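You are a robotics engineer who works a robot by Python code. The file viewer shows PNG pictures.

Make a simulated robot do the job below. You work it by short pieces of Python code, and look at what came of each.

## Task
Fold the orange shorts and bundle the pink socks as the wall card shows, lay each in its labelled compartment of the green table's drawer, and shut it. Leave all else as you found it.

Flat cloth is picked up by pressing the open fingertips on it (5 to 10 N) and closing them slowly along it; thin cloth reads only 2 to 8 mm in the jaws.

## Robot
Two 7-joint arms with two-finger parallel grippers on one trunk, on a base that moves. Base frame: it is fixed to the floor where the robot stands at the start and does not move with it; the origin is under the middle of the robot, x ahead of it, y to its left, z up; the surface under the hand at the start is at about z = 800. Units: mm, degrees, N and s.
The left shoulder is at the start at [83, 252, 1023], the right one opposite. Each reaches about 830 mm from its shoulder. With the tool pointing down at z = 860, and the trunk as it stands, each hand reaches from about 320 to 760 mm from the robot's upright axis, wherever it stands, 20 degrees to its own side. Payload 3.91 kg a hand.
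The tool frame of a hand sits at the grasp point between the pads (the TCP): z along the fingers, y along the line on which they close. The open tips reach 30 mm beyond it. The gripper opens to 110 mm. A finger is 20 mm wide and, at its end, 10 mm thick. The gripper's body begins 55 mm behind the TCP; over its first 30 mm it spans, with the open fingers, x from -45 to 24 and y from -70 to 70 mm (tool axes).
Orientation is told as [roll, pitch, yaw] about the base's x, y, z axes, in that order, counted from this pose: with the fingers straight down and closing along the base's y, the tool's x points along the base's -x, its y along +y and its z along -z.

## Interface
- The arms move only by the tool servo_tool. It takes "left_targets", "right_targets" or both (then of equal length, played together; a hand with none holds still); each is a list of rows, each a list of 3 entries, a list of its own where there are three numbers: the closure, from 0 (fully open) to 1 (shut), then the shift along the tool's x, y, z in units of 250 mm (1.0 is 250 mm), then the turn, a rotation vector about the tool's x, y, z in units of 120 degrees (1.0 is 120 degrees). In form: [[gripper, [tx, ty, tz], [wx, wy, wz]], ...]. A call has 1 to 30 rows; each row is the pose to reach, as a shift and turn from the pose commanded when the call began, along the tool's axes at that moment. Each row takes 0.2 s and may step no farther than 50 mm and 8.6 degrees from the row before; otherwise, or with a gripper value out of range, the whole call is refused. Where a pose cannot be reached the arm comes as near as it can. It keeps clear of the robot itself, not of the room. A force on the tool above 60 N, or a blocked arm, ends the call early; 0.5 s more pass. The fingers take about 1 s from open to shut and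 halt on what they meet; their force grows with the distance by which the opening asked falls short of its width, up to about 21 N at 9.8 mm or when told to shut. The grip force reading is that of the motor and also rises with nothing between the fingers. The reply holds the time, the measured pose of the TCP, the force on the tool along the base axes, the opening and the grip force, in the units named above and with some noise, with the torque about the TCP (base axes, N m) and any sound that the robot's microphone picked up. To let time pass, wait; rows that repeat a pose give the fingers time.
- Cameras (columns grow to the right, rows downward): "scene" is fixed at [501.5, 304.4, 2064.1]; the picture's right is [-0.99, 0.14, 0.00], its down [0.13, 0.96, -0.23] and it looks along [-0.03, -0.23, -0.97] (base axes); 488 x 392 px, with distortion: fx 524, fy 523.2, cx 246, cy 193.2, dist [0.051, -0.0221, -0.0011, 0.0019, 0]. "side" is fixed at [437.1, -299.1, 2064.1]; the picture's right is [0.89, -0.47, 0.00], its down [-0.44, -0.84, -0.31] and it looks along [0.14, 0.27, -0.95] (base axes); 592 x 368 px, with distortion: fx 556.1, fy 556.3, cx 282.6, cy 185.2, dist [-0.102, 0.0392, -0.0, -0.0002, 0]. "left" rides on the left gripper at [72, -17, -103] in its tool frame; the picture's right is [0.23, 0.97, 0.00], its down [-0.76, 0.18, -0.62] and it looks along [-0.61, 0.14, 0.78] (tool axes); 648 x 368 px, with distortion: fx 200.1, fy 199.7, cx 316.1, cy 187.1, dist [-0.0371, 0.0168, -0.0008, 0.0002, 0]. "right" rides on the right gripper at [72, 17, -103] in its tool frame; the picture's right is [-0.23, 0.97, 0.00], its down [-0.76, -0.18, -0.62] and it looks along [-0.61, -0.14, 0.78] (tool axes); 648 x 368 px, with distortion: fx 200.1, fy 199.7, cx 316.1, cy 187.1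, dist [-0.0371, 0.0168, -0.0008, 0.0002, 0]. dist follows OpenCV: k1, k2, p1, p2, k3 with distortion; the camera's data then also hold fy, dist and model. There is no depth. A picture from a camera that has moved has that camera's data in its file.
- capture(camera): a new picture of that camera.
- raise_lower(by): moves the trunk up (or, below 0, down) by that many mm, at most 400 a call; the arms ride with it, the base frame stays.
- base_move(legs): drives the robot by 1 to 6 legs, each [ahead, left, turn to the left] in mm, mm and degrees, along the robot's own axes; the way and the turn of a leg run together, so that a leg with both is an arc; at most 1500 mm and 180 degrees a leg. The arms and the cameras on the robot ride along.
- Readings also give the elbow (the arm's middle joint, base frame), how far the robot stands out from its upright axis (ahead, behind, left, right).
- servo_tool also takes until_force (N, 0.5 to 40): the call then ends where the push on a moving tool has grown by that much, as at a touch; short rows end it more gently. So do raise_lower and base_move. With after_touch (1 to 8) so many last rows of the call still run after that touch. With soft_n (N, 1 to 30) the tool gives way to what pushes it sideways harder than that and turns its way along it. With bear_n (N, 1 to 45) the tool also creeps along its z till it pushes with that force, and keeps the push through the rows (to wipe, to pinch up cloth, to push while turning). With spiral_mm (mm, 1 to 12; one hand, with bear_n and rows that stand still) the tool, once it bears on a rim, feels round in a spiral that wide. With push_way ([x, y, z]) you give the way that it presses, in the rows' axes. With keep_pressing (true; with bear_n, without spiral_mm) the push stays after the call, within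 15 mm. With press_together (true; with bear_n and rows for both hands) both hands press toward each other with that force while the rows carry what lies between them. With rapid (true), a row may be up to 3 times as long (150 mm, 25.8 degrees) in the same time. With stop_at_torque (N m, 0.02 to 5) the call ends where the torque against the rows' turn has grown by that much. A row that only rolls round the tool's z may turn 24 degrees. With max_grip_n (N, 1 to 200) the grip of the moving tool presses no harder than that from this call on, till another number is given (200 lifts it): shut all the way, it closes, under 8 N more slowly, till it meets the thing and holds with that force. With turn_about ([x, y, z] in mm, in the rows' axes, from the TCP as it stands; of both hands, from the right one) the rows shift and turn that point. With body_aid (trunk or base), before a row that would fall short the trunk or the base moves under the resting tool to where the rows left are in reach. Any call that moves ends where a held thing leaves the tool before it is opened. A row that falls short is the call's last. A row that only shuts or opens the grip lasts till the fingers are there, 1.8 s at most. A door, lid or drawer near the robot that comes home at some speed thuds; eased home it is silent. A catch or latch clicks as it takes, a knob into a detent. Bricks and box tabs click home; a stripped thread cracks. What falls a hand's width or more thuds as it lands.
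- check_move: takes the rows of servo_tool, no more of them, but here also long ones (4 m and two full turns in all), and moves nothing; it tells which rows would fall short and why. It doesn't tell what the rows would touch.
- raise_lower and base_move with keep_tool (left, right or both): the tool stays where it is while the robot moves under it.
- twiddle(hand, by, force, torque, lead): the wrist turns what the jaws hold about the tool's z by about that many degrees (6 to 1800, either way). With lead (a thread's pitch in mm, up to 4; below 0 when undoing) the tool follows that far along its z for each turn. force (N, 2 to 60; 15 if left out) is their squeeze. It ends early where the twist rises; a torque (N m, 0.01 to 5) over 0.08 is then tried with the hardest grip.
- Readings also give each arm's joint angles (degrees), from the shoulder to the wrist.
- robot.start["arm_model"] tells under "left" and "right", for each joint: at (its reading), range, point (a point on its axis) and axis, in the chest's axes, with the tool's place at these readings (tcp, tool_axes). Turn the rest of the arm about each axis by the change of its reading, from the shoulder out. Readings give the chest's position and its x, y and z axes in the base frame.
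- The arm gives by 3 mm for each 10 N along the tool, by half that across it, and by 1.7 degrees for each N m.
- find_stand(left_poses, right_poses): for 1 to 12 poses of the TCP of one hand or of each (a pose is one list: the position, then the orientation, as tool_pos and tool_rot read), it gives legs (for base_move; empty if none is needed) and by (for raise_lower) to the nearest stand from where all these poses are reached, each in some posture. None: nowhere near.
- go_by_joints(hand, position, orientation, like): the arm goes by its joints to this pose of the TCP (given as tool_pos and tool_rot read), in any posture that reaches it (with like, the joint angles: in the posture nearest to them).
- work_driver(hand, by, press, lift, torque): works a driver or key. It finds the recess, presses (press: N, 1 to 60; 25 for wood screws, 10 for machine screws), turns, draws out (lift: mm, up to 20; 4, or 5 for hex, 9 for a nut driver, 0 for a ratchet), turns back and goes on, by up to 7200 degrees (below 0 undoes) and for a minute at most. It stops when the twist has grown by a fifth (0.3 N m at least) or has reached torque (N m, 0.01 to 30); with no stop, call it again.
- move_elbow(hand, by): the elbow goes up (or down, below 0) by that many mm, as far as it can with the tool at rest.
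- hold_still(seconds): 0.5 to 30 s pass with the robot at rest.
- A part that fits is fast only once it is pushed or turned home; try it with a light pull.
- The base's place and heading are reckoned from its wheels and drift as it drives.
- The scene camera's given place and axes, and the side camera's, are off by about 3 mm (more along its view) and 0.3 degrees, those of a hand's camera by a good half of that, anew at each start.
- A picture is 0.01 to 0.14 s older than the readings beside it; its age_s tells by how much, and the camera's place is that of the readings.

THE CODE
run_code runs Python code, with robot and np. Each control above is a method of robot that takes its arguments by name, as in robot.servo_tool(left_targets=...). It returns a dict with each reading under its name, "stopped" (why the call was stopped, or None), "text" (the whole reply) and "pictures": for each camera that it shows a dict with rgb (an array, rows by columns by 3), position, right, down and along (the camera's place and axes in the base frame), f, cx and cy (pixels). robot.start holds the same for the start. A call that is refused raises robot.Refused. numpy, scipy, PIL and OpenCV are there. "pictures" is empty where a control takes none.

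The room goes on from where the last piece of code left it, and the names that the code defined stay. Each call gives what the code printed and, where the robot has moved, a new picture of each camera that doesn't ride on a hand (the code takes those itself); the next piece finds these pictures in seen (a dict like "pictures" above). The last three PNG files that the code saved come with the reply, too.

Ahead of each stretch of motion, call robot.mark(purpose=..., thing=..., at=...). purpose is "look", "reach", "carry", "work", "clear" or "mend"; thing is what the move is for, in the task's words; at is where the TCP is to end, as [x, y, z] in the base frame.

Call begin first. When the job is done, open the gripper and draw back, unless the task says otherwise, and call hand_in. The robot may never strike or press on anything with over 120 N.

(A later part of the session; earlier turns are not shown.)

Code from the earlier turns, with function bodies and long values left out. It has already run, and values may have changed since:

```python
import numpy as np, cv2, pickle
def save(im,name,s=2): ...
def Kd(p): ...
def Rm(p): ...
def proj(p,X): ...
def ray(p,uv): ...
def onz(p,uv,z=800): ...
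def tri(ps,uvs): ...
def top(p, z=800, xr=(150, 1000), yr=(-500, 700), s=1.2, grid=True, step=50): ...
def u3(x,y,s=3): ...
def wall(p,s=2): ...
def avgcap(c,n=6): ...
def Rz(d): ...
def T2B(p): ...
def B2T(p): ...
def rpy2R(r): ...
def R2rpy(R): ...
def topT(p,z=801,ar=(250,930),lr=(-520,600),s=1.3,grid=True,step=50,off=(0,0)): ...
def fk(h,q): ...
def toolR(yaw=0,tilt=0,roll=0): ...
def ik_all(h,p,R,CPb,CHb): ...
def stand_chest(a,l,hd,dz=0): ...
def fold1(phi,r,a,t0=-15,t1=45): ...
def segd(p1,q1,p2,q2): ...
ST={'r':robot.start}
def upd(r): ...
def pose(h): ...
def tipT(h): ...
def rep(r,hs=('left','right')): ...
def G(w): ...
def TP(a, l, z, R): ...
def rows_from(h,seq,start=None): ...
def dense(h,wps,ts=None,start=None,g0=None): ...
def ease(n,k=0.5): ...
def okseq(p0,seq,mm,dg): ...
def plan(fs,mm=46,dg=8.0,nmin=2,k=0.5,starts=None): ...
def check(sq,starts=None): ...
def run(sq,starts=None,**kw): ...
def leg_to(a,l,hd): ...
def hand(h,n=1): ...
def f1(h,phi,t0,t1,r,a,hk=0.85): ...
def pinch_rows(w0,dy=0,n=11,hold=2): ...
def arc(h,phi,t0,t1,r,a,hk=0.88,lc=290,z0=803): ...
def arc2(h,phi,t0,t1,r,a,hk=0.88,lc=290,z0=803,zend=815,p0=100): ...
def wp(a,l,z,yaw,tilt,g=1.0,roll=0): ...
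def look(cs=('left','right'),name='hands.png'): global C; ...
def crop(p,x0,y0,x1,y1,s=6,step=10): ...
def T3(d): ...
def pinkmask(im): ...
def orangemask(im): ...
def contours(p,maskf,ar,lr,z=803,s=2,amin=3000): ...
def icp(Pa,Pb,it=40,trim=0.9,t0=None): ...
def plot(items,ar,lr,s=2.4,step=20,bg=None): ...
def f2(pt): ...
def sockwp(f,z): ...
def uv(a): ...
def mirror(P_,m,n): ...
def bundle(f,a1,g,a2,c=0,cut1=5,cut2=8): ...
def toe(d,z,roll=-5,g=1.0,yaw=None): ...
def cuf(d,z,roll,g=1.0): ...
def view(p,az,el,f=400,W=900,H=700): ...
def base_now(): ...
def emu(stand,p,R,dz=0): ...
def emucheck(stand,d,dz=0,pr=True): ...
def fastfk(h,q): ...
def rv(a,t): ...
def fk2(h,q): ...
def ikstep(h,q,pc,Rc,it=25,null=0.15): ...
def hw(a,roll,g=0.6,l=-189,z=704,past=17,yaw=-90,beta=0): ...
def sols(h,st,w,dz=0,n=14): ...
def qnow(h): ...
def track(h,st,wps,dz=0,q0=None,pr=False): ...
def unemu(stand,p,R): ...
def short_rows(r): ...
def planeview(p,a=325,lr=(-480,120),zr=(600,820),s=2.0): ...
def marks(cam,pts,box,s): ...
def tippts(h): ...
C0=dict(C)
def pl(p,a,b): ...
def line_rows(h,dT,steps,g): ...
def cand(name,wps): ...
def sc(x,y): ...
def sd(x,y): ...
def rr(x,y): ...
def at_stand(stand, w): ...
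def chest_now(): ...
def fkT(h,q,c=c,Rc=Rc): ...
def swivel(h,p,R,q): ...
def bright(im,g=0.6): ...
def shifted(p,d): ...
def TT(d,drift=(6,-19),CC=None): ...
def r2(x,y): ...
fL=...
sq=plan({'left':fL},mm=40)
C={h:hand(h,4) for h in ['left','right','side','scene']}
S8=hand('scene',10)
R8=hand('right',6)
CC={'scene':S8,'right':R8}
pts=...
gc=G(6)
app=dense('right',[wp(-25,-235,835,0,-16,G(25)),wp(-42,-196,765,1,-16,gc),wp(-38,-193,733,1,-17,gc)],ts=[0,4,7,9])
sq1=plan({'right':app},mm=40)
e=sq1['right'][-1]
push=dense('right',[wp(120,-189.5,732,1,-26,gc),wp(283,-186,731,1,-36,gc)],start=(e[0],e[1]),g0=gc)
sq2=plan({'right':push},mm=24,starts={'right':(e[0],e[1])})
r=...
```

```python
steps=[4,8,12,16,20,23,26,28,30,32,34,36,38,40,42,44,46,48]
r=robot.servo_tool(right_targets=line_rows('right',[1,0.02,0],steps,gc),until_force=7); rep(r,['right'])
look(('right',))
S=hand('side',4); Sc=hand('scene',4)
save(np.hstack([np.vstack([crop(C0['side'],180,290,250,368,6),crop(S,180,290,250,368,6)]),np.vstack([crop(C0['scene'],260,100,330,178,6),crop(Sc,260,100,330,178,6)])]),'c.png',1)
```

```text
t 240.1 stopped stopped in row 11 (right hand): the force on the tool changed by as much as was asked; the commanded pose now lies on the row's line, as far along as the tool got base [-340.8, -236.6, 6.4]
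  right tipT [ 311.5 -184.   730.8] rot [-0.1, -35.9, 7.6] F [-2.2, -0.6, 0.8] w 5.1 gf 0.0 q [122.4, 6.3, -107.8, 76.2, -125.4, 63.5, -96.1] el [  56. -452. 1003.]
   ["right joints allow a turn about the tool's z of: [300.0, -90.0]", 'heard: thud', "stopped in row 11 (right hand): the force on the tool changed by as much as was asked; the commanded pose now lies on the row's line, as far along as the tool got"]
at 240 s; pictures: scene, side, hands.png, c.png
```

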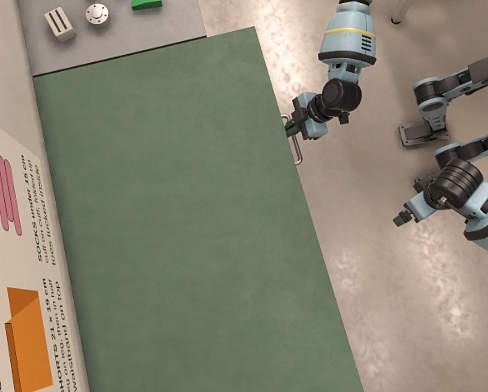

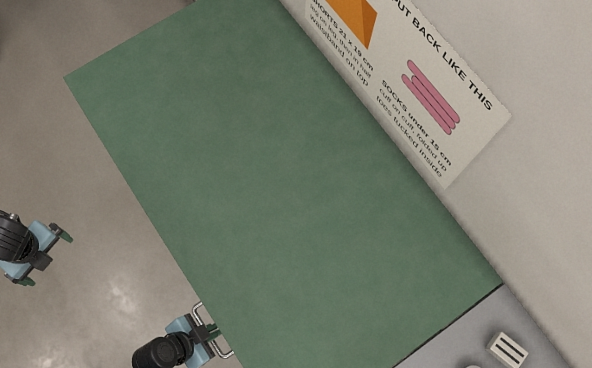

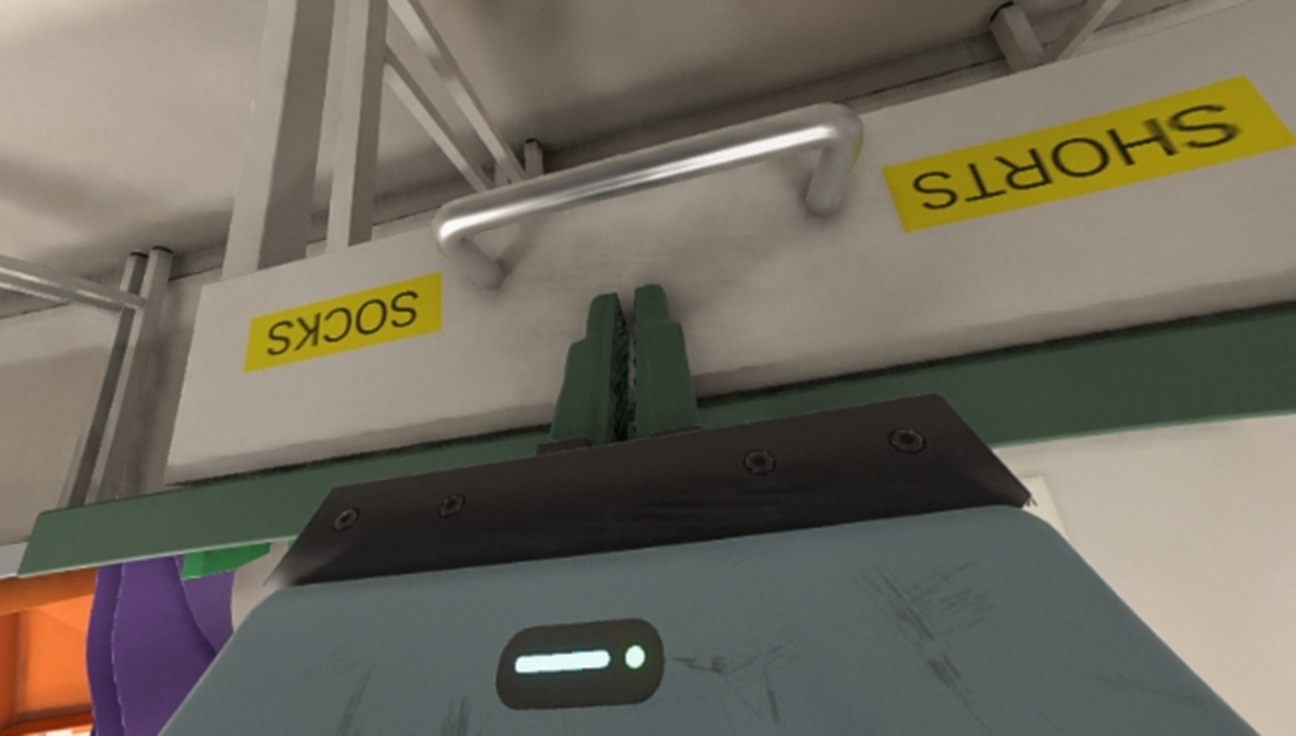

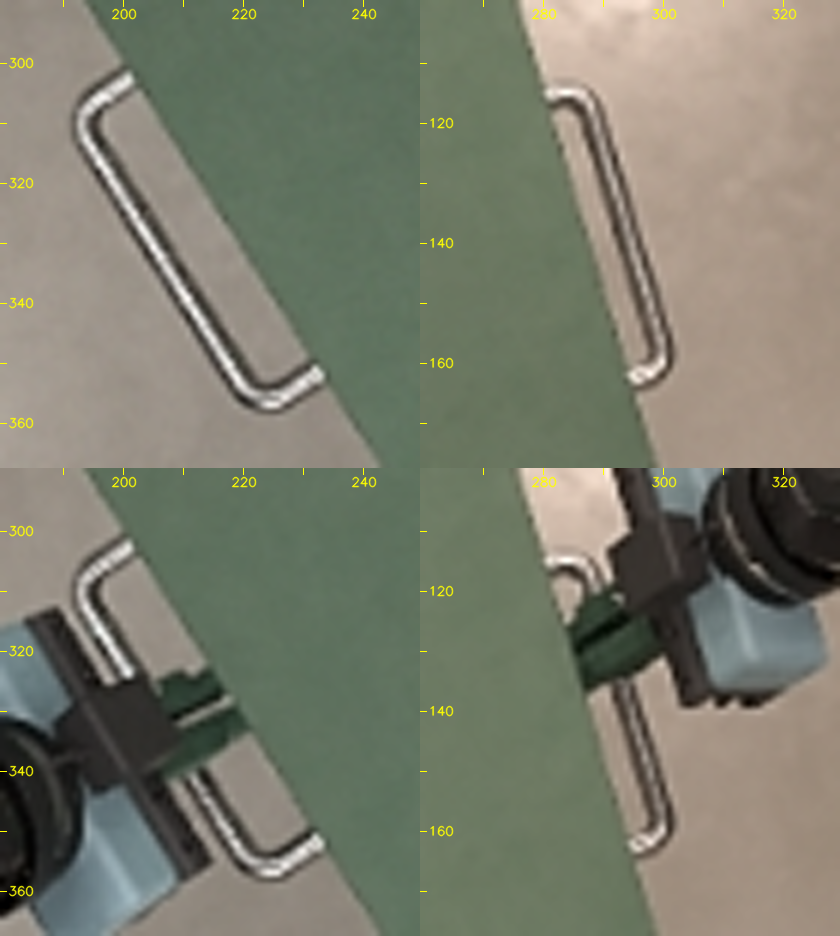

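```python
endR=wp(110,-330,890,0,-10,0.0)
sq=plan({'right':dense('right',[wp(262,-188,762,1,-34,G(20)),endR],ts=[0,2,8])},mm=42)
r=check(sq)
if 'short' not in r['text']:
    robot.mark(purpose='clear',thing="green table's drawer",at=[float(v) for v in endR[0]])
    r=run(sq)
look()
S=hand('side',4); Sc=hand('scene',4)
p0=robot.start['pictures']
top_=np.hstack([p0['scene']['rgb'][:368],p0['side']['rgb']]) if 'scene' in p0 and 'side' in p0 else np.hstack([C0['scene']['rgb'][:368],C0['side']['rgb']])
save(np.vstack([top_,np.hstack([Sc['rgb'][:368],S['rgb']])]),'c.png',1.7)
d=np.abs(S['rgb'][295:365,185:240].astype(float)-C0['side']['rgb'][295:365,185:240].astype(float))
print('handle region diff to shut state',d.mean(),d.max(), ST['r']['left_gripper_width'],ST['r']['right_gripper_width'])
```

```text
check 10 rows: every row is in reach
t 242.6 stopped None base [-340.9, -236.6, 6.4]
  right tipT [ 109.8 -330.5  890.4] rot [0.3, -10.2, 6.4] F [-0.1, 0.0, 0.6] w 110.0 gf 0.1 q [140.3, 38.9, -92.8, 119.3, -85.8, 88.2, -99.4] el [  -8. -630. 1098.]
   ["right joints allow a turn about the tool's z of: [270.0, -70.0]"]
handle region diff to shut state 2.419220779220779 33.0 107.7 110.0
at 243 s; pictures: scene, side, hands.png, c.png
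```

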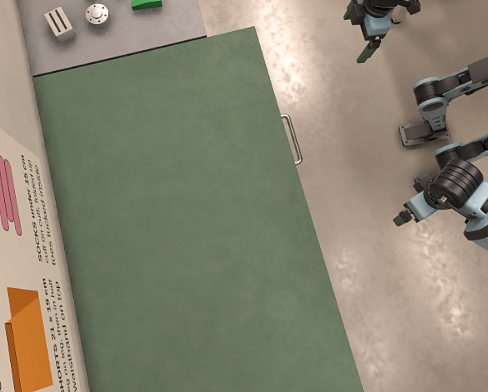

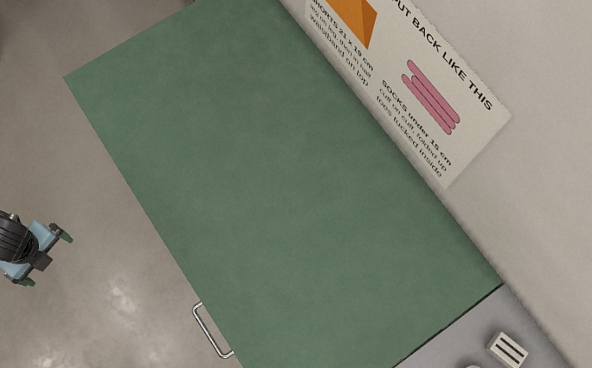

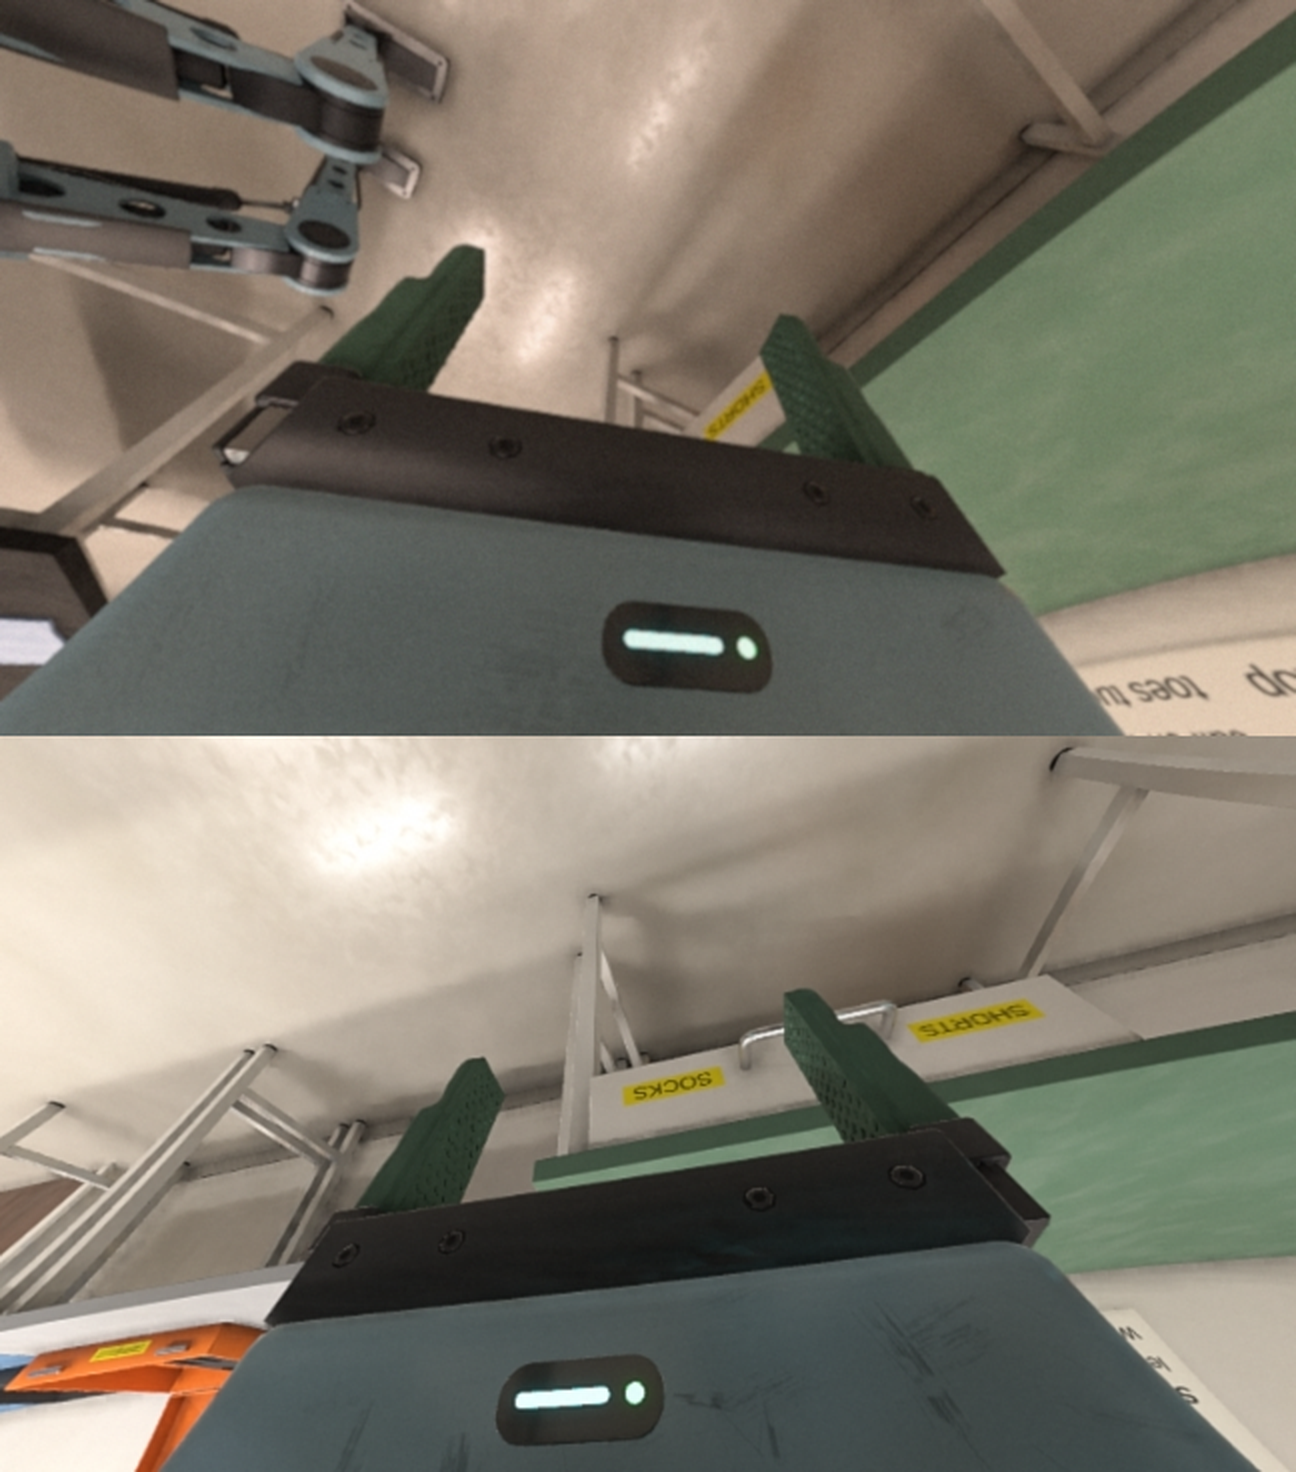

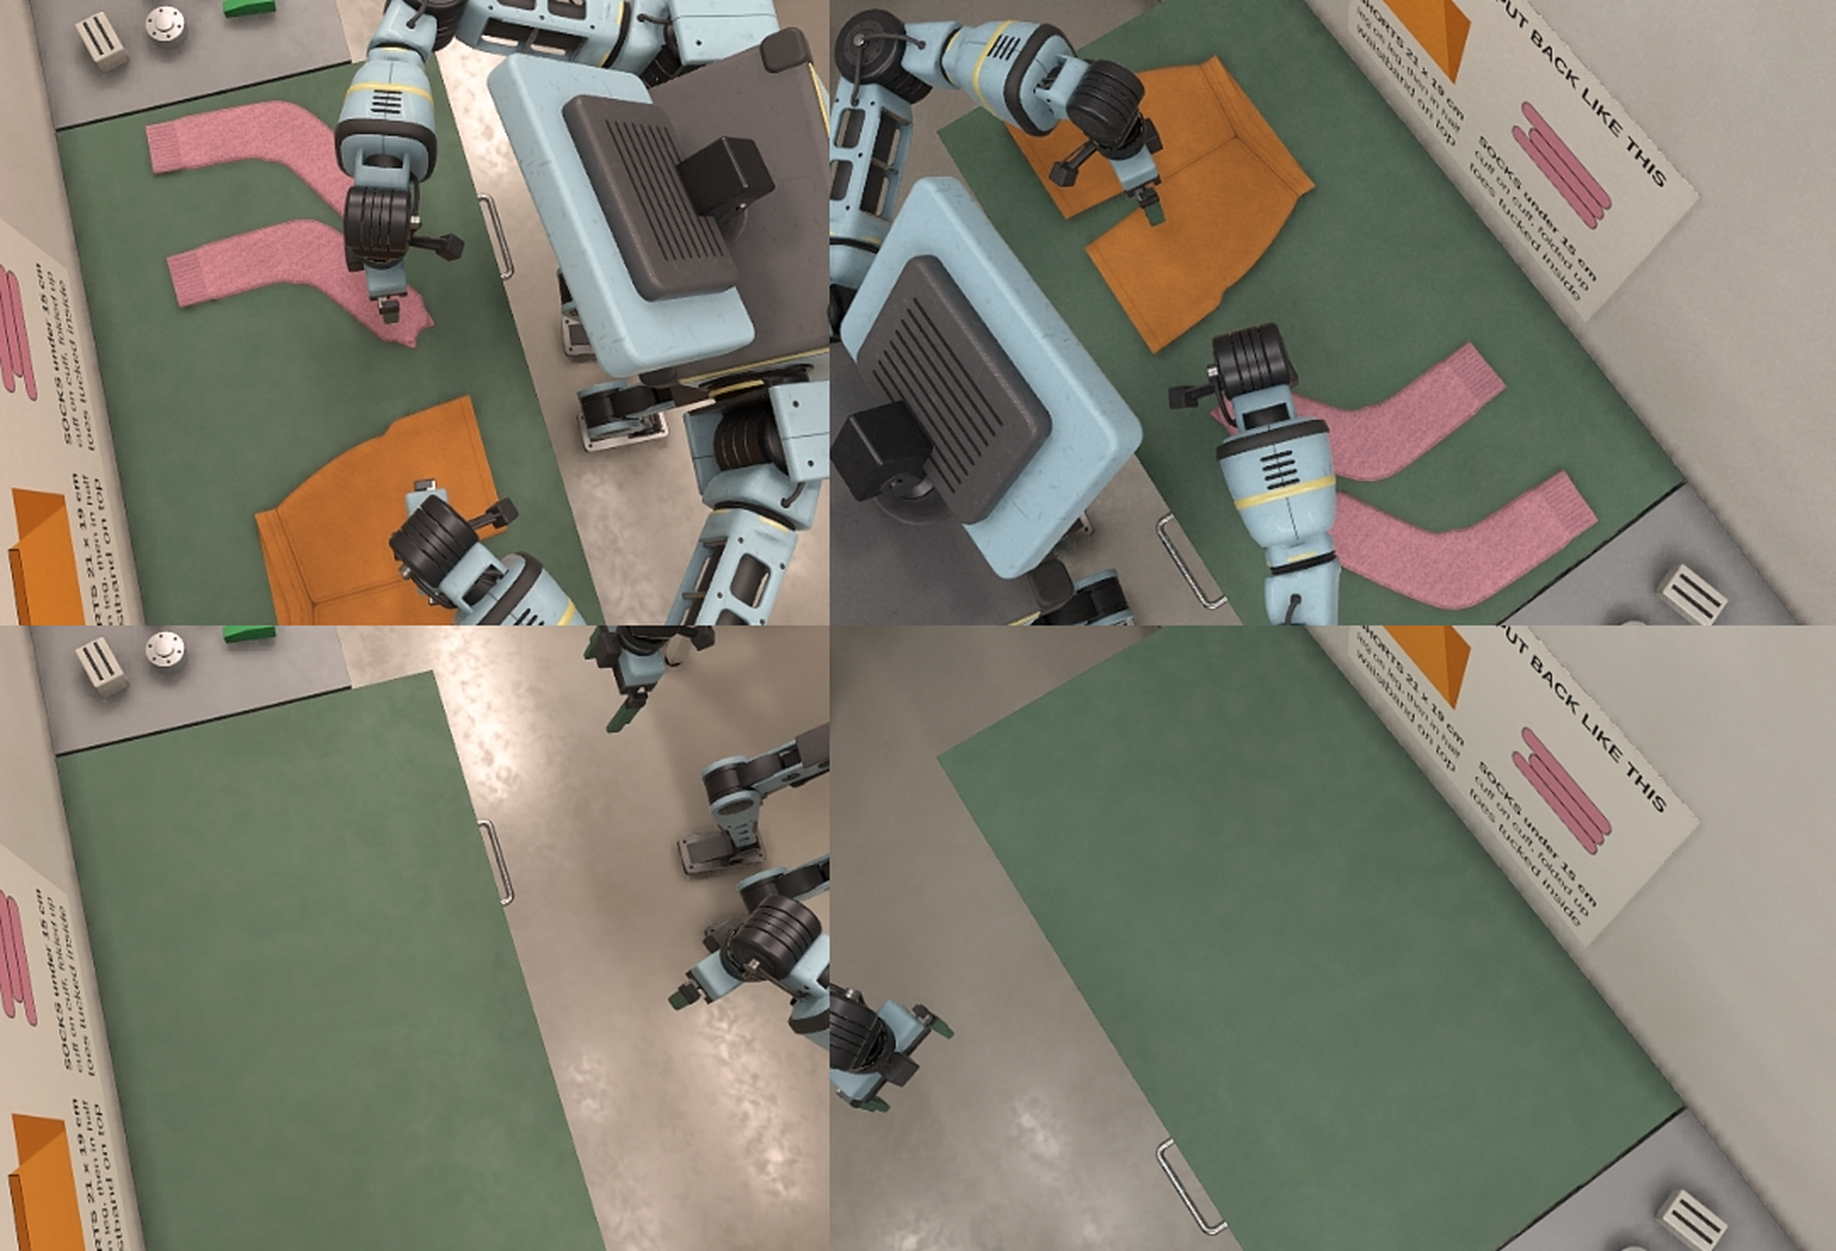

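Request:
hand_in()

```text
Handed in.
```

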